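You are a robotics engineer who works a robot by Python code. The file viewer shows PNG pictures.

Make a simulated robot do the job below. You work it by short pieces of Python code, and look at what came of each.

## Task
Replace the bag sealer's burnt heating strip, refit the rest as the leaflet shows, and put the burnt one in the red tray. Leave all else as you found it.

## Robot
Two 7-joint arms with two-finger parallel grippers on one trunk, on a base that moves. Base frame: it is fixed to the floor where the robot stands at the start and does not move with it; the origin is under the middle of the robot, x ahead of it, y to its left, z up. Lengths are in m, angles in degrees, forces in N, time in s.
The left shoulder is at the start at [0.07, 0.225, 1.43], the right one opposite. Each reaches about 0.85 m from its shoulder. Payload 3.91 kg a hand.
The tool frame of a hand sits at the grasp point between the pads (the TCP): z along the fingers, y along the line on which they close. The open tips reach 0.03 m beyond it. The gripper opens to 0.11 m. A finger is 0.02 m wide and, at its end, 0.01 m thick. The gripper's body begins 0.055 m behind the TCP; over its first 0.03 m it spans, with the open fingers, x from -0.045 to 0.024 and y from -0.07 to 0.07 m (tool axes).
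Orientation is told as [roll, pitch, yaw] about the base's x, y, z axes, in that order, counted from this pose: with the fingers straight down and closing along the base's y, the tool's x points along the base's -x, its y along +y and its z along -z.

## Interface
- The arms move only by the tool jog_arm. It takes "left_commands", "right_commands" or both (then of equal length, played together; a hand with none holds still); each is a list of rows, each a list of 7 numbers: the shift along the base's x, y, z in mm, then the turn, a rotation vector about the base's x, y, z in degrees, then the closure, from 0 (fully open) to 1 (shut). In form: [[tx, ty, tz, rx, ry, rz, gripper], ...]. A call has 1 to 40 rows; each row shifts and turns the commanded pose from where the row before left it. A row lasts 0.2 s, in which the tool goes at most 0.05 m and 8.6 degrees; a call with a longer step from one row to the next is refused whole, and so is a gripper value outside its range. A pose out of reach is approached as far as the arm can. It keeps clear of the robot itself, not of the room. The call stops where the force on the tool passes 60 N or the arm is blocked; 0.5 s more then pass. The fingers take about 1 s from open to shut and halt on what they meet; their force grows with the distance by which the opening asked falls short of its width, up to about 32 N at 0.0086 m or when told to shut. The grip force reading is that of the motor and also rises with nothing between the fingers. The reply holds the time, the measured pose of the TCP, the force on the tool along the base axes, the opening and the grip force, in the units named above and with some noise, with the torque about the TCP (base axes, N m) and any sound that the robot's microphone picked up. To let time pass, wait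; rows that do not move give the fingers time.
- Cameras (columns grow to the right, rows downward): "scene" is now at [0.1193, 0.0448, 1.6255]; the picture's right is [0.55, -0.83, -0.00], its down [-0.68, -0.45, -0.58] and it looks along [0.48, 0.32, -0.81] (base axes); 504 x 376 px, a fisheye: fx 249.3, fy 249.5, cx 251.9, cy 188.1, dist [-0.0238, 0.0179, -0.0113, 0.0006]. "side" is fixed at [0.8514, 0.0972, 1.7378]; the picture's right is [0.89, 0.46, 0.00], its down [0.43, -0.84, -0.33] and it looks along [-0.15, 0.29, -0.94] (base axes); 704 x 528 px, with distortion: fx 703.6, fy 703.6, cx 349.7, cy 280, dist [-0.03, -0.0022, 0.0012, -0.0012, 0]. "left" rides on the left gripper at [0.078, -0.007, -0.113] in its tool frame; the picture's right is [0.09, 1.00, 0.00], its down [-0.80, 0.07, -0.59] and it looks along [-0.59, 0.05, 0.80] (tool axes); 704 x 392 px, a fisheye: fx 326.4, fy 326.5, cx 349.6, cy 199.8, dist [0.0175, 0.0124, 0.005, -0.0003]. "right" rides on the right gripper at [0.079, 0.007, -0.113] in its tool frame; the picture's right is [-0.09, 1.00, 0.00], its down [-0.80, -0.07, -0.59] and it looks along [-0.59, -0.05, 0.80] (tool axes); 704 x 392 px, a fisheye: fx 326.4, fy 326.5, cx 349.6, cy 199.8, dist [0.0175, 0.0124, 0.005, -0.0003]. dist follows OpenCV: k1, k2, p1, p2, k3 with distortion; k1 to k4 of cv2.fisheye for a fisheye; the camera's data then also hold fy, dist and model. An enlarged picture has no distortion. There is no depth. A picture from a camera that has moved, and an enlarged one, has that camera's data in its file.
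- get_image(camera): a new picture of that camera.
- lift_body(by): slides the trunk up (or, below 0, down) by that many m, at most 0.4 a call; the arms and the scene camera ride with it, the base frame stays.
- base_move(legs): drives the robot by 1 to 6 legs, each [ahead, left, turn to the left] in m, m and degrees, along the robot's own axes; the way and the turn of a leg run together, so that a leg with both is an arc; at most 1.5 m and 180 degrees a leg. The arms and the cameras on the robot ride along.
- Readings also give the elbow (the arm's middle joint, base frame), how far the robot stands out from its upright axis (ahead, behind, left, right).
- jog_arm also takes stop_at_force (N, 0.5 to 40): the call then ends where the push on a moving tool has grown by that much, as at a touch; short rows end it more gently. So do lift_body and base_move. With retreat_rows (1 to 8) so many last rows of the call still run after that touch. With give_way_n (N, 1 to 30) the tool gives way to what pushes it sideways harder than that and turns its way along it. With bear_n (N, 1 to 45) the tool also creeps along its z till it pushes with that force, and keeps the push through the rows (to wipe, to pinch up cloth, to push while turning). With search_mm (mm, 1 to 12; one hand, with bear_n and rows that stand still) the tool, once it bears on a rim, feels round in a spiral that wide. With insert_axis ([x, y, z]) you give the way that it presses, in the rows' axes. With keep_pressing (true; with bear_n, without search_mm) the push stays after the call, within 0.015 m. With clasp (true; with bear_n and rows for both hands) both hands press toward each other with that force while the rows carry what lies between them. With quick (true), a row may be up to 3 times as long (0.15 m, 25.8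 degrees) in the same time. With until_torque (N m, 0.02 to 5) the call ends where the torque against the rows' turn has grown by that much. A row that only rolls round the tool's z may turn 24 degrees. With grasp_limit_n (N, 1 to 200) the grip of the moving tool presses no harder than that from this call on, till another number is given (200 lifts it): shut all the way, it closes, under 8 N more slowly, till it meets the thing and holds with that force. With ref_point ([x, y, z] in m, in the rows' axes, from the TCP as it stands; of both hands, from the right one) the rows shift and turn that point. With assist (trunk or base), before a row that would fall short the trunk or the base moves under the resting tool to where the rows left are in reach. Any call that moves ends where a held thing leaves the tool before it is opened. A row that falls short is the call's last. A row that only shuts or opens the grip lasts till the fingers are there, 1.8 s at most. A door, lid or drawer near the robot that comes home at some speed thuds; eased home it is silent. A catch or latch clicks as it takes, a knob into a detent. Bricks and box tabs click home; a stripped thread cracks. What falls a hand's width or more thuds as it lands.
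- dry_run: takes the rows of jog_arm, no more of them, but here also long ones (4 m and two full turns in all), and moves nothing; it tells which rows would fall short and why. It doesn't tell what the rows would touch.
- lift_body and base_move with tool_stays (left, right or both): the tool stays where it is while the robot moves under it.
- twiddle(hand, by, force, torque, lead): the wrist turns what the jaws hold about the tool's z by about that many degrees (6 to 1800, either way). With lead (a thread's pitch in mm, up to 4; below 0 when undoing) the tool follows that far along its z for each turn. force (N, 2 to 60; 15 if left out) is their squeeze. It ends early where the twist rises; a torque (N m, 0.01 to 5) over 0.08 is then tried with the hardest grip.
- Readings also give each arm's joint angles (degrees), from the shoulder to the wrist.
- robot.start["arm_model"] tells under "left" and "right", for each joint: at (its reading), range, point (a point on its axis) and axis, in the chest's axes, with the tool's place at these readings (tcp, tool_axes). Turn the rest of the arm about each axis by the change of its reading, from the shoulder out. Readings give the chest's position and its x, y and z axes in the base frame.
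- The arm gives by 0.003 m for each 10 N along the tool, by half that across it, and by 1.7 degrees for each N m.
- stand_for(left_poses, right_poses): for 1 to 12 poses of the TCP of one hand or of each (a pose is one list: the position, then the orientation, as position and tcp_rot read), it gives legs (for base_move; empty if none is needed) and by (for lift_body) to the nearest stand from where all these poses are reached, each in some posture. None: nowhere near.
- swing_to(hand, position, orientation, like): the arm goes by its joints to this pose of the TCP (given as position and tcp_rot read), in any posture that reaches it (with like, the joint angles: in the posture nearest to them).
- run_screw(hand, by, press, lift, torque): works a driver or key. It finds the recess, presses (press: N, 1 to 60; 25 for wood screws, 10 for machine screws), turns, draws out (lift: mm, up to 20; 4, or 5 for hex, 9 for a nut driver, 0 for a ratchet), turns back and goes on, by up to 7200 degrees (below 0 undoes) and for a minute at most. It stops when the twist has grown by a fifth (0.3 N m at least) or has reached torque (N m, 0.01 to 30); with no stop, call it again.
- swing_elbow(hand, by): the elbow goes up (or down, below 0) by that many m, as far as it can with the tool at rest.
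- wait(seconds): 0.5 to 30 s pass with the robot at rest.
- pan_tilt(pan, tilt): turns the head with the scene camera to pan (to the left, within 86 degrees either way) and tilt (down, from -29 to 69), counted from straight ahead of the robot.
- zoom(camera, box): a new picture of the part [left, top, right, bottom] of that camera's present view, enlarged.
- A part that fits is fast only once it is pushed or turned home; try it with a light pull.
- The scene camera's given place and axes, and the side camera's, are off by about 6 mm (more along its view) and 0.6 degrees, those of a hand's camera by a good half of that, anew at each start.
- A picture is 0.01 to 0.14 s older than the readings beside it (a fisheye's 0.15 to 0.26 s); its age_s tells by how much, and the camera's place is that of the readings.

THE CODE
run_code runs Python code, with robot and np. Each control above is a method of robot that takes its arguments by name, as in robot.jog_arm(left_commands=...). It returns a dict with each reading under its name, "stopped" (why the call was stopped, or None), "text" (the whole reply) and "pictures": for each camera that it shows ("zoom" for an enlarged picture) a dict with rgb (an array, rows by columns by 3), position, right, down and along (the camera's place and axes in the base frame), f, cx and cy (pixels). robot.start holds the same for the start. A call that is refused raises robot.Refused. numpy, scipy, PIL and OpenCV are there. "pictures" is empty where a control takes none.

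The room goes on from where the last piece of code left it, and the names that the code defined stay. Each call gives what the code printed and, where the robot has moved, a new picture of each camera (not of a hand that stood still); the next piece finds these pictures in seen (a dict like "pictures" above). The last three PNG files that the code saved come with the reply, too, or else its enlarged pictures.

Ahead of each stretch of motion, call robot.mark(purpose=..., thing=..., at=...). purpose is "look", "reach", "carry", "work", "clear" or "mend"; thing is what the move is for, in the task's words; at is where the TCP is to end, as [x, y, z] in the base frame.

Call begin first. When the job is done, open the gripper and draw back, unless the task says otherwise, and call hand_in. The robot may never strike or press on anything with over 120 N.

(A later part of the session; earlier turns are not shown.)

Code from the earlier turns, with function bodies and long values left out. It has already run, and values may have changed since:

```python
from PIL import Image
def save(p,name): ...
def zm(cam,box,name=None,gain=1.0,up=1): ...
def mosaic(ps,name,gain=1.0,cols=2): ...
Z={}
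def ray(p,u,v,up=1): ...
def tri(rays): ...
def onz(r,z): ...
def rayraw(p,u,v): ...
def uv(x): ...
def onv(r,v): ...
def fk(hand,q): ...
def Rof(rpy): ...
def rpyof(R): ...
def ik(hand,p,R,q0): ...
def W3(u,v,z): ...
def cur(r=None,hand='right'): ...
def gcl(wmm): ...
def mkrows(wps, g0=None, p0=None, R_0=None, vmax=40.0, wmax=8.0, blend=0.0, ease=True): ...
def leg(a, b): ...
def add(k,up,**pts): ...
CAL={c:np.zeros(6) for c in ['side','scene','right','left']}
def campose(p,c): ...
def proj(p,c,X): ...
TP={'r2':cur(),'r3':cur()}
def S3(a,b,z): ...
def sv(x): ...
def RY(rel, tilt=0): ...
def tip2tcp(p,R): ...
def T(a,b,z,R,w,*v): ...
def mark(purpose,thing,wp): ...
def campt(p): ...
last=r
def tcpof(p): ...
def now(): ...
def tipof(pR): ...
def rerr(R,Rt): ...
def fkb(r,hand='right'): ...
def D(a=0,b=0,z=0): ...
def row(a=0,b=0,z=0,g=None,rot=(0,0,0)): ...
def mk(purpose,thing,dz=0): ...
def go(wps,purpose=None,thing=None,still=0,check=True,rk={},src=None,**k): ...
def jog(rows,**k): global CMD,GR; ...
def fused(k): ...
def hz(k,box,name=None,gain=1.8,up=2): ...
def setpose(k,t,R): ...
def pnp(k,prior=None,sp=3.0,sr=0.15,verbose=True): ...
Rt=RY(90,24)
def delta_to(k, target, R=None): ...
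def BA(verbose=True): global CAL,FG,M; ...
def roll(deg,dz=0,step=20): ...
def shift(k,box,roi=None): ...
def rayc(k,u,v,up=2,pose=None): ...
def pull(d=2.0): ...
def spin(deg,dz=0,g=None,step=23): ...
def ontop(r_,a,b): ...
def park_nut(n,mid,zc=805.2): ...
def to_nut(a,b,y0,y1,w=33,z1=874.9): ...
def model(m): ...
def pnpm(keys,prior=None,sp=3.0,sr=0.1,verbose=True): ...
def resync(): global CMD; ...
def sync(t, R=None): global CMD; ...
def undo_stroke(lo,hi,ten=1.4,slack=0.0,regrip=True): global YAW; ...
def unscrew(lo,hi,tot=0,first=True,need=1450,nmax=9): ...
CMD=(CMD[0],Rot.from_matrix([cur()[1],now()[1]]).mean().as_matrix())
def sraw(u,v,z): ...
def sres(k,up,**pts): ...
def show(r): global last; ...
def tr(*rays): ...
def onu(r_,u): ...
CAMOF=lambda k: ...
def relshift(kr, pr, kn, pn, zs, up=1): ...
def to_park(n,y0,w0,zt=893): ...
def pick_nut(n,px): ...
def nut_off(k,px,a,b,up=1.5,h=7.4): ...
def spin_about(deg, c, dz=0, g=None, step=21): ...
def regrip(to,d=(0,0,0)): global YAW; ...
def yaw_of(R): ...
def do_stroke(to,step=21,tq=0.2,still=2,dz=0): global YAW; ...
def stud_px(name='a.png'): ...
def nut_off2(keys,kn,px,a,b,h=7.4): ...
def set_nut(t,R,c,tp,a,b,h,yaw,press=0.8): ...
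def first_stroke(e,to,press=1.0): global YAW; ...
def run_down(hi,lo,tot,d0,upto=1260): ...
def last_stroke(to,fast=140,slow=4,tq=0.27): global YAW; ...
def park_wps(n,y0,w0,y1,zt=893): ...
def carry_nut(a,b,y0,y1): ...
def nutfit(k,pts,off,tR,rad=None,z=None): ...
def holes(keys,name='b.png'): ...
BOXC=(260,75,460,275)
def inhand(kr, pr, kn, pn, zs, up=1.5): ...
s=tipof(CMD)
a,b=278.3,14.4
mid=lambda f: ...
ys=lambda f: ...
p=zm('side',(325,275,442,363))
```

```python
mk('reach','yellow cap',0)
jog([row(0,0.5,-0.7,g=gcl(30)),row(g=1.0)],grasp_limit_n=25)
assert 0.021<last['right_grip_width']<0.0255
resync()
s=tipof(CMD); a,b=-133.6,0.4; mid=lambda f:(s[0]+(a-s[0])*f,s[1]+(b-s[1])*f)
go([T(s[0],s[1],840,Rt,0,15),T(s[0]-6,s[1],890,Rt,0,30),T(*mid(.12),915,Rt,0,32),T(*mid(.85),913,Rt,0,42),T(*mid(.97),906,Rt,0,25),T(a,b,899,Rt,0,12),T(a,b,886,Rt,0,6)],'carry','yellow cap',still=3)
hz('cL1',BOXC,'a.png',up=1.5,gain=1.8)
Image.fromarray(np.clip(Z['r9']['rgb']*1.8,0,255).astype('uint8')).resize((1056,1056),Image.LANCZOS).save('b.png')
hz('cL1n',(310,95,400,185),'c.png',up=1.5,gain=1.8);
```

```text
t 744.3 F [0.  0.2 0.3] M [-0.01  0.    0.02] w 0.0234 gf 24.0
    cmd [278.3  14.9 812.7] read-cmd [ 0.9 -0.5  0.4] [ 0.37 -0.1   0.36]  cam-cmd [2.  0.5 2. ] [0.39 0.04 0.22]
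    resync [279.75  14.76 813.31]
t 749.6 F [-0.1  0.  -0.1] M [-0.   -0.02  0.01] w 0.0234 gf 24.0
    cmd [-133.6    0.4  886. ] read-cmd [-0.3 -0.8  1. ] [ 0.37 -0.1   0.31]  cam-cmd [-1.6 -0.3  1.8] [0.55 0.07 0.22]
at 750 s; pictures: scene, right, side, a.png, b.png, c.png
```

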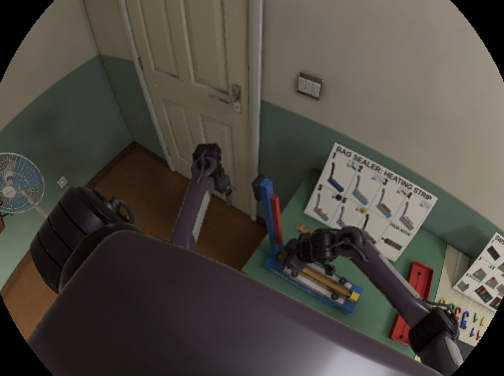

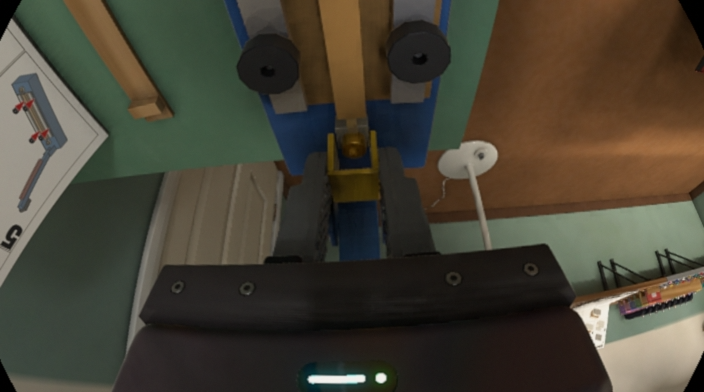

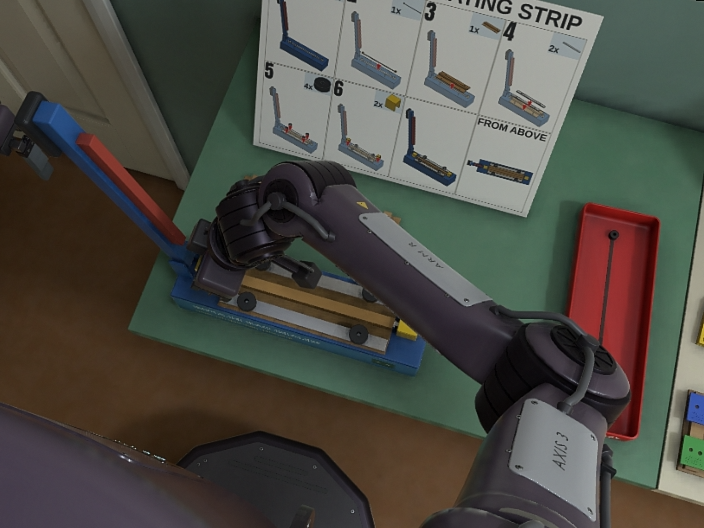

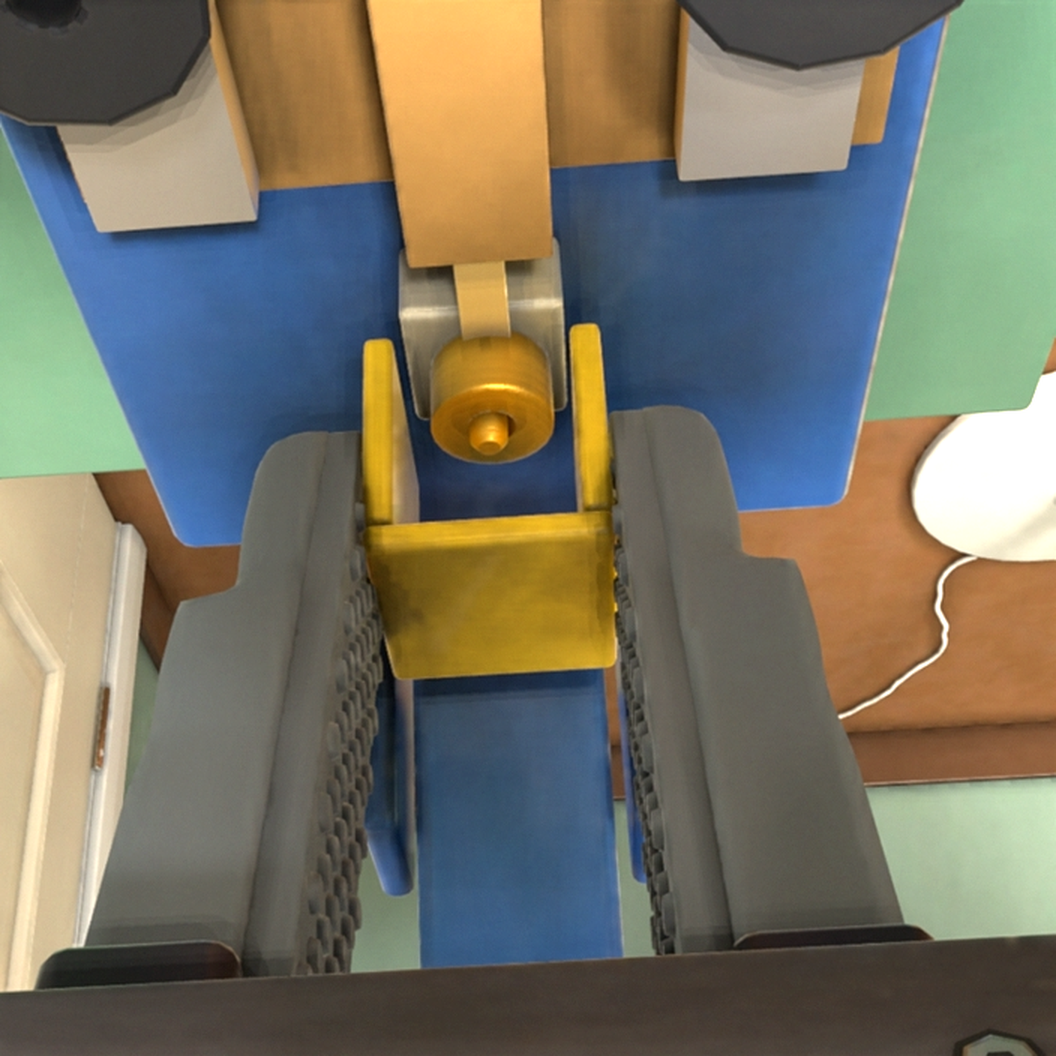

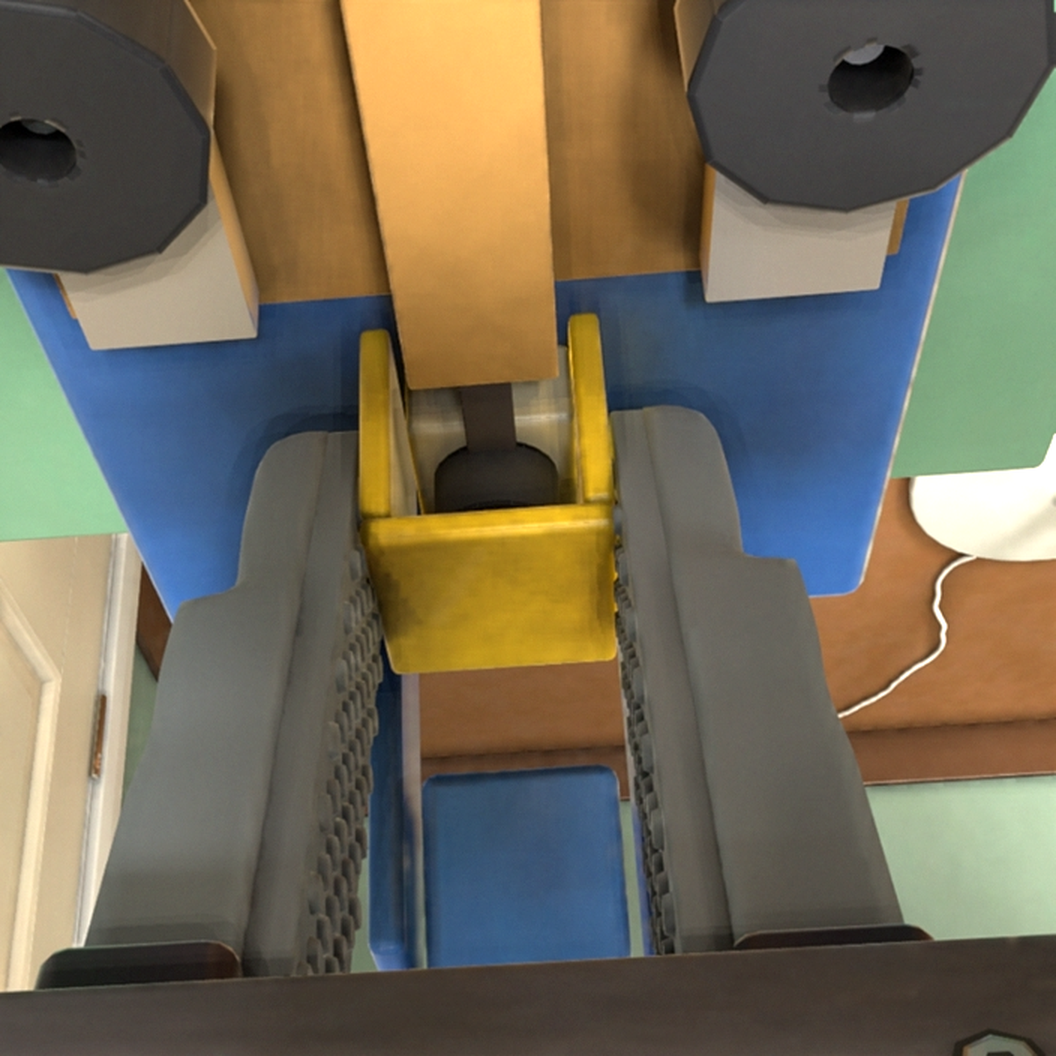

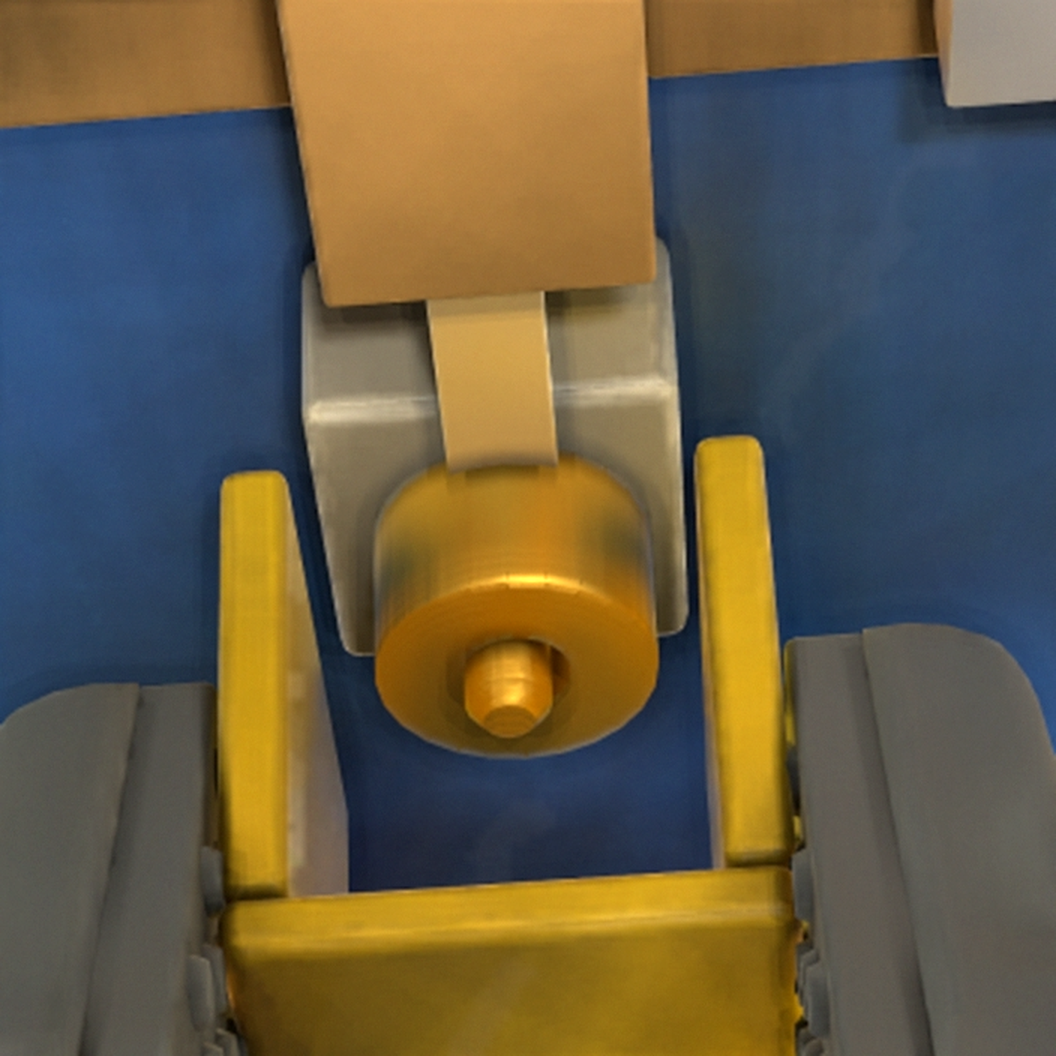

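```python
hz('cL1w',(235,15,465,245),'a.png',up=2,gain=2.0);
```

```text
at 750 s; pictures: a.png
```

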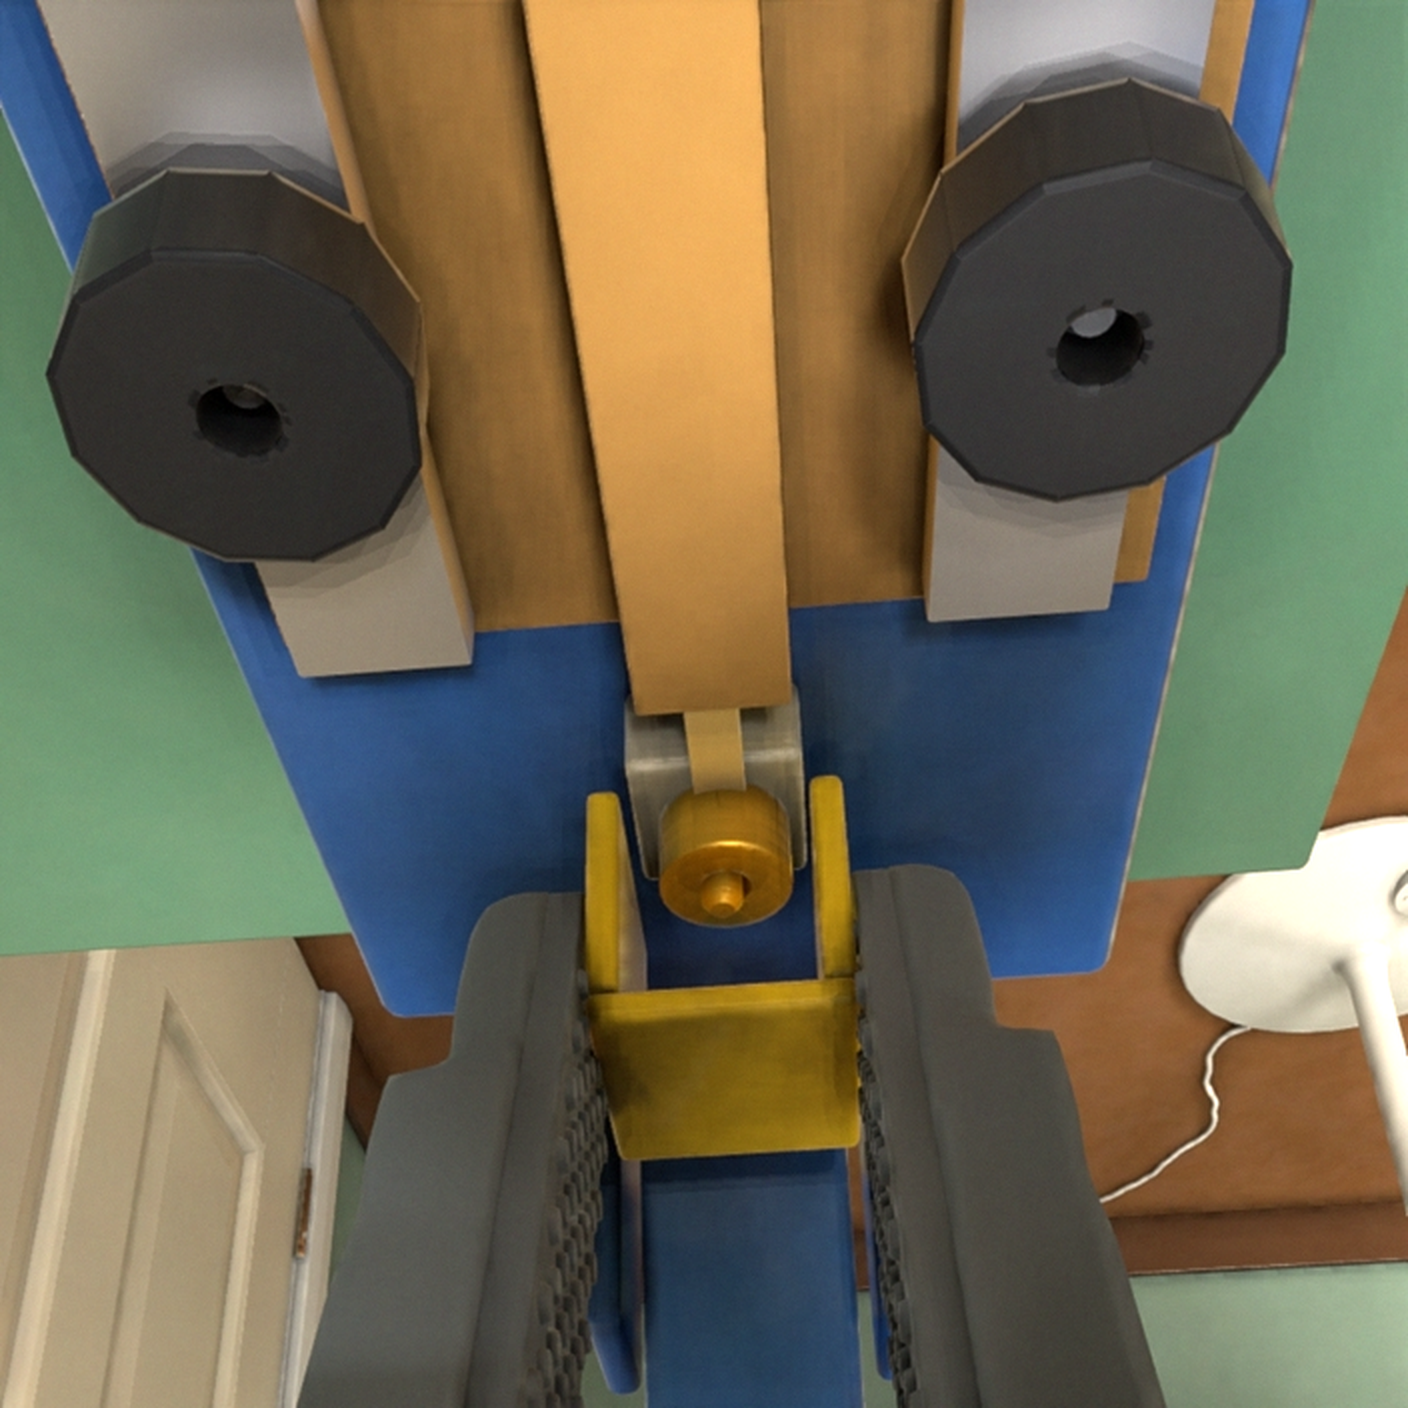

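```python
k75=lambda ps:[((a+.5)*.75-.5,(b+.5)*.75-.5) for a,b in ps]
d1=relshift('r9',[(37,150),(871,79),(861,591),(1044,463)],'cL1w',k75([(239,419),(1101,346),(1105,966),(1307,864)]),[881.8,881.8,859,800],up=1.5)
pr=[(376,331),(584,315),(366,535),(611,518),(393,672),(615,658)]; pn=[(378,341),(585,325),(368,541),(612,524),(396,678),(614,665)]
d2=inhand('r9',pr,'cL1',pn,[860]*2+[885.5]*4)
print('need',(d1-d2).round(2))
add('cL1w',2,nutFL=(239,419),nutNL=(1101,346),postL=(723,907))
t,R=pnpm(['cL1w'],sp=2); print(np.array([-133.9,0.55,872.7])-tipof((t,R))-d2)
for px,z in [((378,341),873),((585,325),873)]: print(sv(onz(rayc('cL1',*px,1.5,(t,R)),(860+tipof((t,R))[2]-872.7+d2[2])/1000)))
```

```text
shift [  2.01   0.65 -13.79] rot [-0.47  0.31 -0.15]
in hand [-1.68 -0.03 -0.26] rms px 0.72
need [  3.69   0.69 -13.53]
['cL1w'] pnp tip [-136.01   -0.04  886.44] vs prior [-1.47  0.11 -0.55] [-0.01  0.02 -0.03] rms 0.07
[  3.7904   0.6183 -13.4787]
[-132.3637   11.078   873.4787]
[-132.3389  -12.5358  873.4787]
at 750 s; pictures: none, as the robot has not moved
```

```python
for n,px,z in [('post',(489,441),881.4),('block front top R',(563,303),869.5),('block front top L',(402,314),869.5),('block front bottom R',(555,239),859.6),('block back top R',(563,408),869.5),('block back top L',(419,417),869.5),
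   ('leg L',(378,341),873.5),('leg R',(585,325),873.5),('top front L',(368,541),899.3),('top front R',(612,524),899.3),('top back L',(396,678),899.3),('top back R',(614,665),899.3)]:
    print(n,sv(onz(rayc('cL1',*px,1.5,(t,R)),z/1000)).round(2))
t9=(TP['r9'][0]+D(*(np.array([-133.9,0.55,872.7])-tipof(TP['r9'])))/1000,TP['r9'][1])
for n,px,z in [('nutFL',(37,150),881.8),('nutNL',(871,79),881.8),('leg L',(376,331),860),('leg R',(584,315),860),('top front L',(366,535),885.8),('top front R',(611,518),885.8),('top back L',(393,672),885.8),('top back R',(615,658),885.8),('block front top',(540,417),869.5)]:
    print('r9',n,sv(onz(rayc('r9',*px,1.5,t9),z/1000)).round(2))
print({k:sv(v).round(2) for k,v in model(M).items() if k[:3]=='cap'})
```

```text
post [-142.09   -0.68  881.4 ]
block front top R [-132.88  -10.28  869.5 ]
block front top L [-132.63    8.3   869.5 ]
block front bottom R [-132.85   -9.96  859.6 ]
block back top R [-152.17   -9.82  869.5 ]
block back top L [-151.84    8.31  869.5 ]
leg L [-132.34   11.08  873.5 ]
leg R [-132.31  -12.53  873.5 ]
top front L [-134.43   12.58  899.3 ]
top front R [-134.47  -13.6   899.3 ]
top back L [-165.3    13.13  899.3 ]
top back R [-165.67  -13.95  899.3 ]
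r9 nutFL [-75.01  29.02 881.8 ]
r9 nutNL [-75.01 -29.01 881.8 ]
r9 leg L [-120.82   11.04  860.  ]
r9 leg R [-120.85  -10.05  860.  ]
r9 top front L [-119.48   11.83  885.8 ]
r9 top front R [-119.54  -10.85  885.8 ]
r9 top back L [-145.51   12.5   885.8 ]
r9 top back R [-145.66  -11.21  885.8 ]
r9 block front top [-124.63   -4.96  869.5 ]
{'capL_FL': array([-146.03,   11.86,  886.13]), 'capR_FL': array([120.19,  11.86, 886.13]), 'capL_FR': array([-120.19,   11.86,  886.13]), 'capR_FR': array([146.03,  11.86, 886.13]), 'capL_NL': array([-146.03,  -11.86,  886.13]), 'capR_NL': array([120.19, -11.86, 886.13]), 'capL_NR': array([-120.19,  -11.86,  886.13]), 'capR_NR': array([146.03, -11.86, 886.13])}
at 750 s; pictures: none, as the robot has not moved
```

```python
print(CAL['right'])
for k in ['r9','cL1','cL1w','cL1n']: print(k,Z[k]['f'],Z[k]['cx'],Z[k]['cy'],Z[k]['rgb'].shape,tipof(TP[k]).round(2),rerr(TP[k][1],Rt).round(2))
print(tipof((t,R)),rerr(R,Rt),tipof(t9),rerr(t9[1],Rt))
```

```text
[-1.7168 -2.8862 -3.7861  0.2214 -0.2743 -0.2525]
r9 1060.4 313.0 443.8 (704, 704, 3) [-134.74    0.31  873.36] [0.   0.28 0.11]
cL1 1060.4 313.0 443.8 (704, 704, 3) [-134.54   -0.15  886.99] [ 0.46 -0.01  0.27]
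cL1w 858.7 350.5 572.5 (704, 704, 3) [-134.54   -0.15  886.99] [ 0.46 -0.01  0.27]
cL1n 2439.2 309.3 815.0 (704, 704, 3) [-134.54   -0.15  886.99] [ 0.46 -0.01  0.27]
[-136.015    -0.0369  886.4383] [0.4498 0.002  0.2416] [-133.9     0.55  872.7 ] [0.0017 0.277  0.1066]
at 750 s; pictures: none, as the robot has not moved
```

```python
print([CAMOF(k) for k in ['cL1','f0','g0n','k0','m0','n_FR','r9']])
Z['rL1']=Z['cL1']; TP['rL1']=TP['cL1']; Z['rL1n']=Z['cL1n']
for n,px,z in [('post',(489,441),881.4),('block front top R',(563,303),869.5),('block front top L',(402,314),869.5),('block back top R',(563,408),869.5),('block back top L',(419,417),869.5),
   ('leg L',(378,341),873.5),('leg R',(585,325),873.5),('top front L',(368,541),899.3),('top front R',(612,524),899.3),('top back L',(396,678),899.3),('top back R',(614,665),899.3)]:
    print(n,sv(onz(rayc('rL1',*px,1.5,(t,R)),z/1000)).round(2))
for n,px,z in [('post',(511,720),881.4),('blk L',(304,410),869.2),('blk R',(680,387),869.2),('blk back L',(343,650),869.2),('blk back R',(688,622),869.2),('leg L in',(289,482),873.8),('leg R in',(695,450),873.8),('leg L out',(221,486),873.8),('leg R out',(764,446),873.8)]:
    print('n',n,sv(onz(rayc('rL1n',*px,1.5,(t,R)),z/1000)).round(2))
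```

```text
['scene', 'right', 'right', 'right', 'right', 'right', 'right']
post [-132.41   -0.06  881.4 ]
block front top R [-125.53   -8.54  869.5 ]
block front top L [-125.47    8.22  869.5 ]
block back top R [-142.62   -8.08  869.5 ]
block back top L [-142.5     8.24  869.5 ]
leg L [-124.84   10.63  873.5 ]
leg R [-124.61  -10.6   873.5 ]
top front L [-123.25   11.2   899.3 ]
top front R [-122.98  -11.62  899.3 ]
top back L [-149.54   11.68  899.3 ]
top back R [-149.46  -11.83  899.3 ]
n post [-133.5   -0.1  881.4]
n blk L [-125.57    8.43  869.2 ]
n blk R [-125.81   -8.61  869.2 ]
n blk back L [-142.85    8.5   869.2 ]
n blk back R [-142.47   -8.56  869.2 ]
n leg L in [-125.11    9.05  873.8 ]
n leg R in [-124.87   -9.06  873.8 ]
n leg L out [-125.06   12.1   873.8 ]
n leg R out [-124.92  -12.11  873.8 ]
at 750 s; pictures: none, as the robot has not moved
```

```python
s=tipof(CMD)
robot.mark(purpose='work',thing='yellow cap',at=[round(float(x),4) for x in T(s[0]+3.3,s[1],s[2]-13.5,Rt,0)[0]])
r=jog([row(1.6,0,-0.5),row(1.6,0,-1.0),row(z=-1.5),row(z=-1.5),row(z=-2.5),row(z=-2.5),row(z=-2),row(z=-1.5),row(z=-1.2),row(z=-1),row(z=-0.8)]+[row()]*3,stop_at_force=14)
hz('rL2',BOXC,'a.png',up=1.5,gain=1.8);
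```

```text
t 752.6 F [-1.4 -0.   7.2] M [-0.08 -0.07 -0.01] w 0.0234 gf 24.1
    heard: snap
    cmd [-130.4    0.4  870. ] read-cmd [-0.9 -1.2  3. ] [0.46 0.1  0.17]  cam-cmd [-2.5  0.4  5. ] [0.49 0.08 0.26]
at 753 s; pictures: scene, right, side, a.png
```

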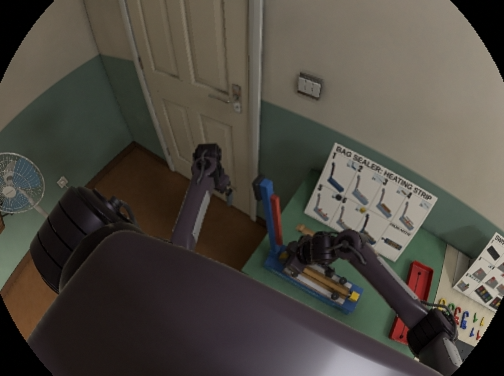

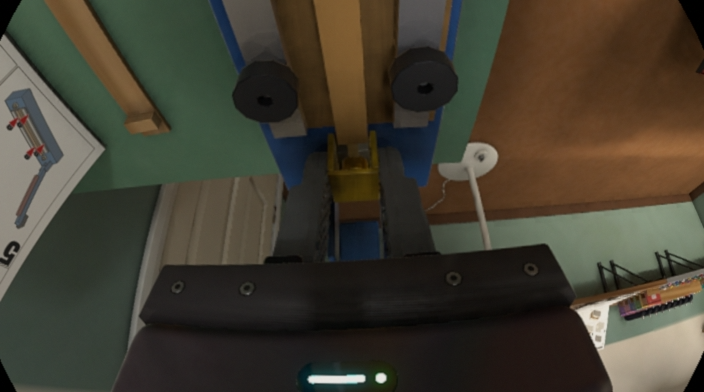

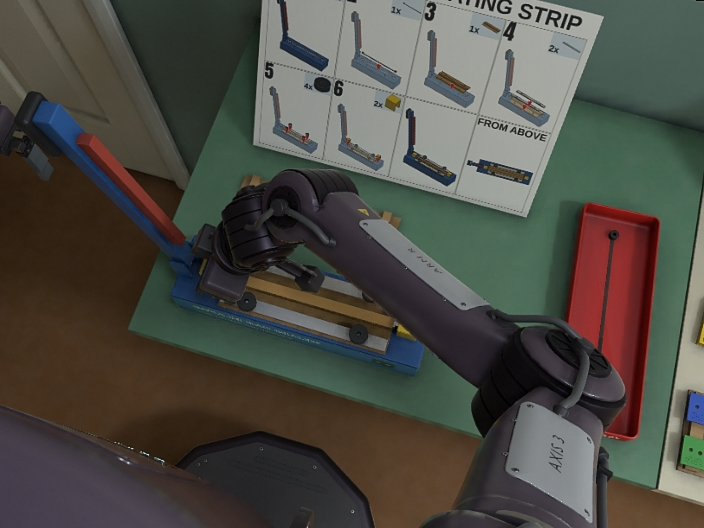

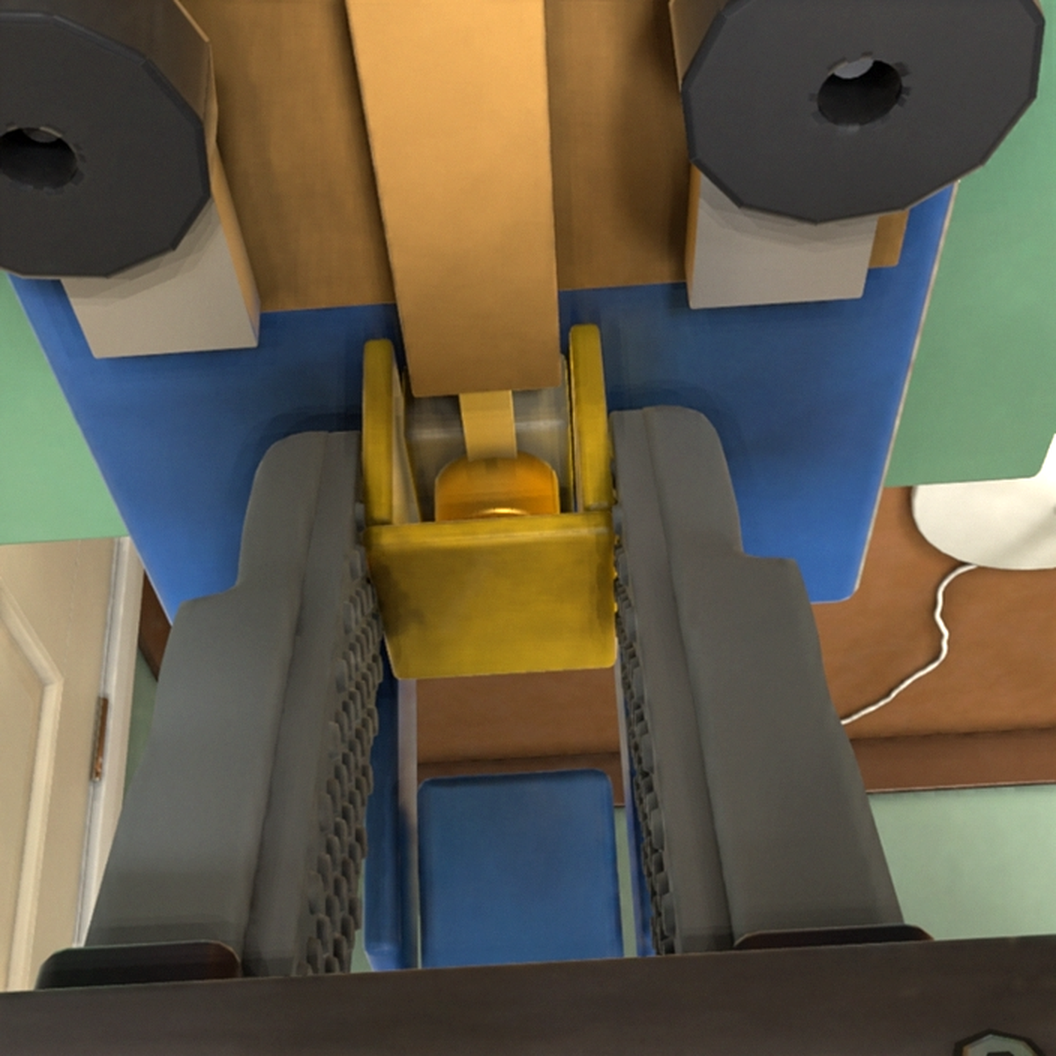

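```python
mk('work','yellow cap',2.7)
r=jog([row(z=1.4),row(z=1.3)]+[row()]*4)
hz('rL3',BOXC,'a.png',up=1.5,gain=1.8);
```

```text
t 753.9 F [-2.6  0.3  2.2] M [-0.07 -0.05  0.  ] w 0.0234 gf 24.7
    cmd [-130.4    0.4  872.7] read-cmd [-0.9 -1.4  0.3] [ 0.27 -0.1   0.35]  cam-cmd [-2.5  0.4  2.3] [0.48 0.03 0.25]
at 754 s; pictures: scene, side, a.png
```

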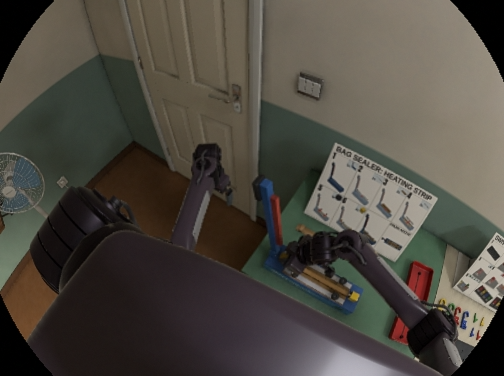

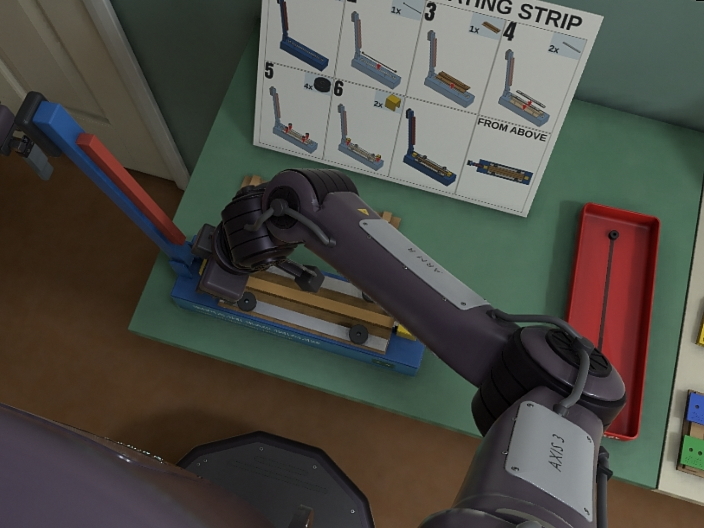

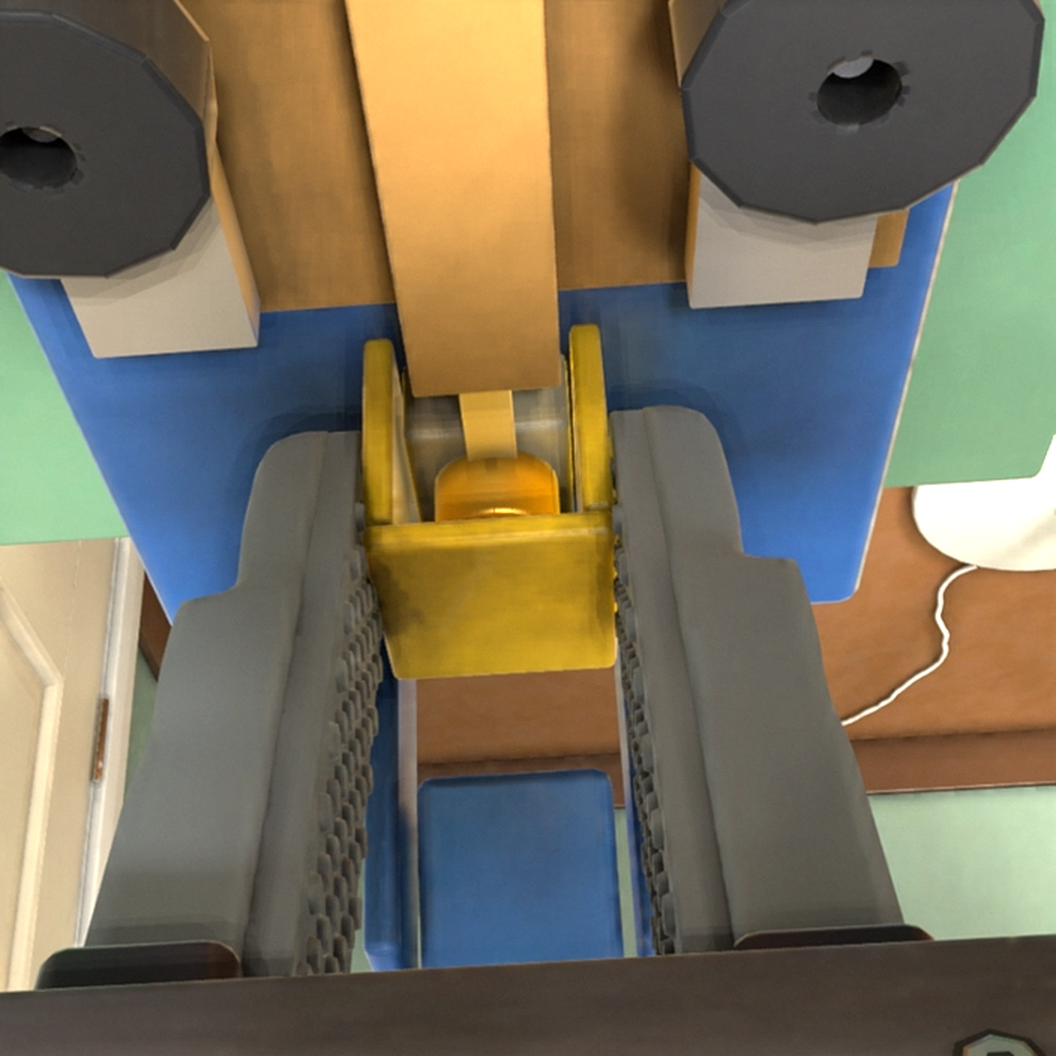

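```python
r=jog([row(-0.4,0,1.7)]+[row()]*4)
hz('rL4',BOXC,'a.png',up=1.5,gain=1.8);
```

```text
t 755.0 F [-3.1  0.7 -0.3] M [-0.05  0.02  0.  ] w 0.0234 gf 23.6
    cmd [-130.8    0.4  874.4] read-cmd [-0.6 -1.3 -1.4] [0.37 0.   0.11]  cam-cmd [-2.   0.4  0.6] [0.49 0.01 0.24]
at 755 s; pictures: scene, side, a.png
```

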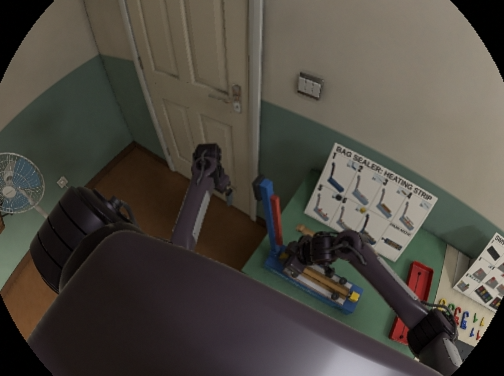

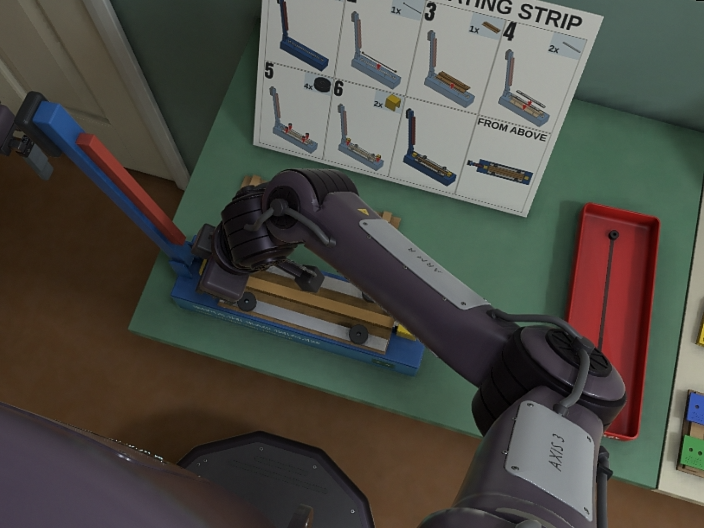

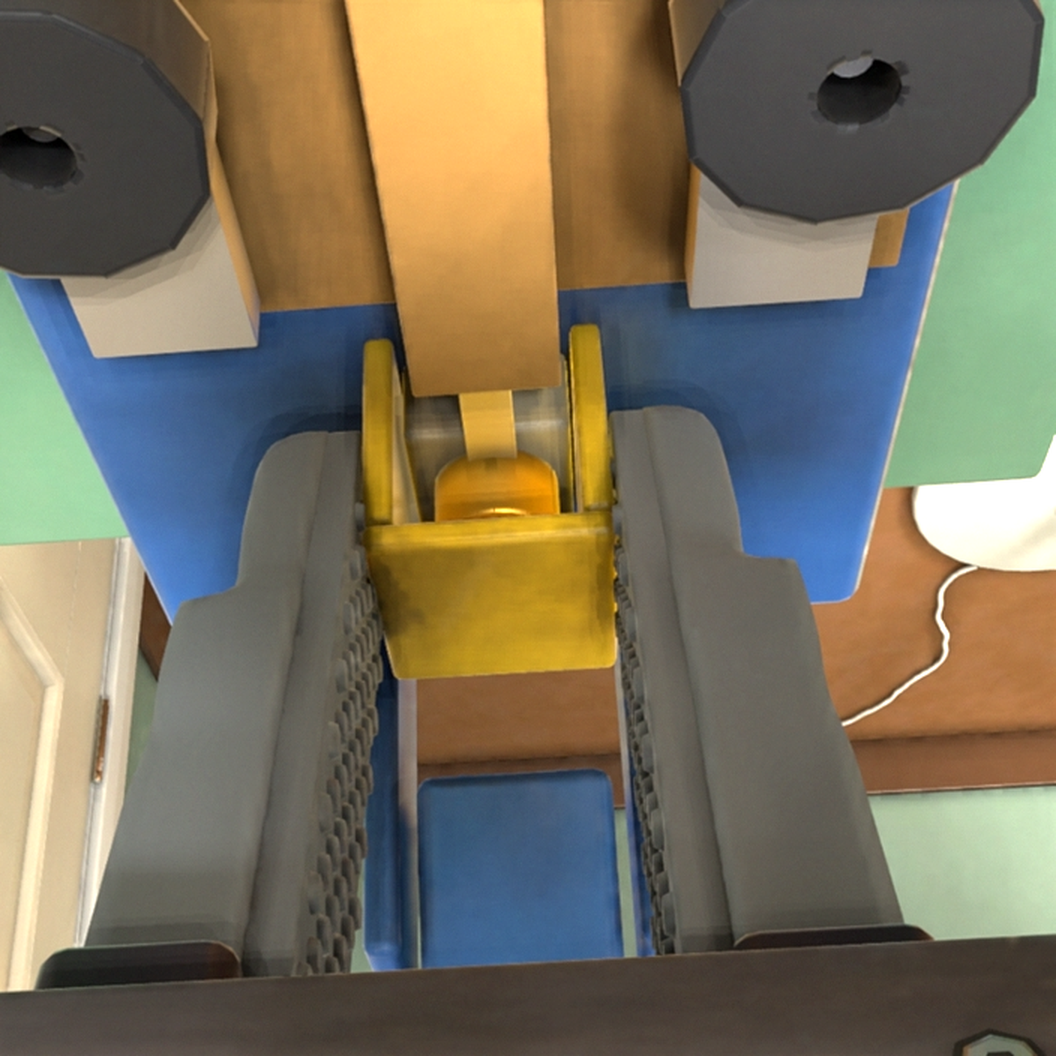

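```python
s=tipof(CMD)
wps=[T(s[0]+4,s[1],893,Rt,35,14),T(s[0]+22,s[1],925,Rt,42,25),T(s[0]+120,s[1]-15,965,RY(90,18),80,38),T(225,-60,985,RY(90,6),110,38)]
mark('clear','bag sealer',wps[-1])
jog([row(g=gcl(35))])
go(wps,still=3)
p1=zm('side',(180,235,297,323)); p2=zm('side',(325,275,442,363)); mosaic([p1,p2,Z['s1'],Z['s2']],'a.png',1.3)
zm('side',(150,200,460,400),'b.png',1.3,2)
zm('side',(500,185,704,455),'c.png',1.4,1.5);
```

```text
t 756.2 F [-1.1  0.3 -0.3] M [-0.04 -0.01  0.01] w 0.0352 gf 0.0
    cmd [-130.8    0.4  874.4] read-cmd [-0.6 -0.1 -0.7] [ 0.28 -0.2   0.25]  cam-cmd [-0.1 -1.3  0.6] [ 0.21 -0.09  0.28]
t 760.0 F [ 0.1 -0.1 -0. ] M [ 0.01  0.03 -0.03] w 0.1075 gf 0.1
    cmd [225. -60. 985.] read-cmd [-0.2 -3.2 -0.1] [-0.    0.1   0.32]  cam-cmd [-1.1 -2.1  1.2] [ 0.11 -0.02  0.35]
at 760 s; pictures: scene, right, side, a.png, b.png, c.png
```

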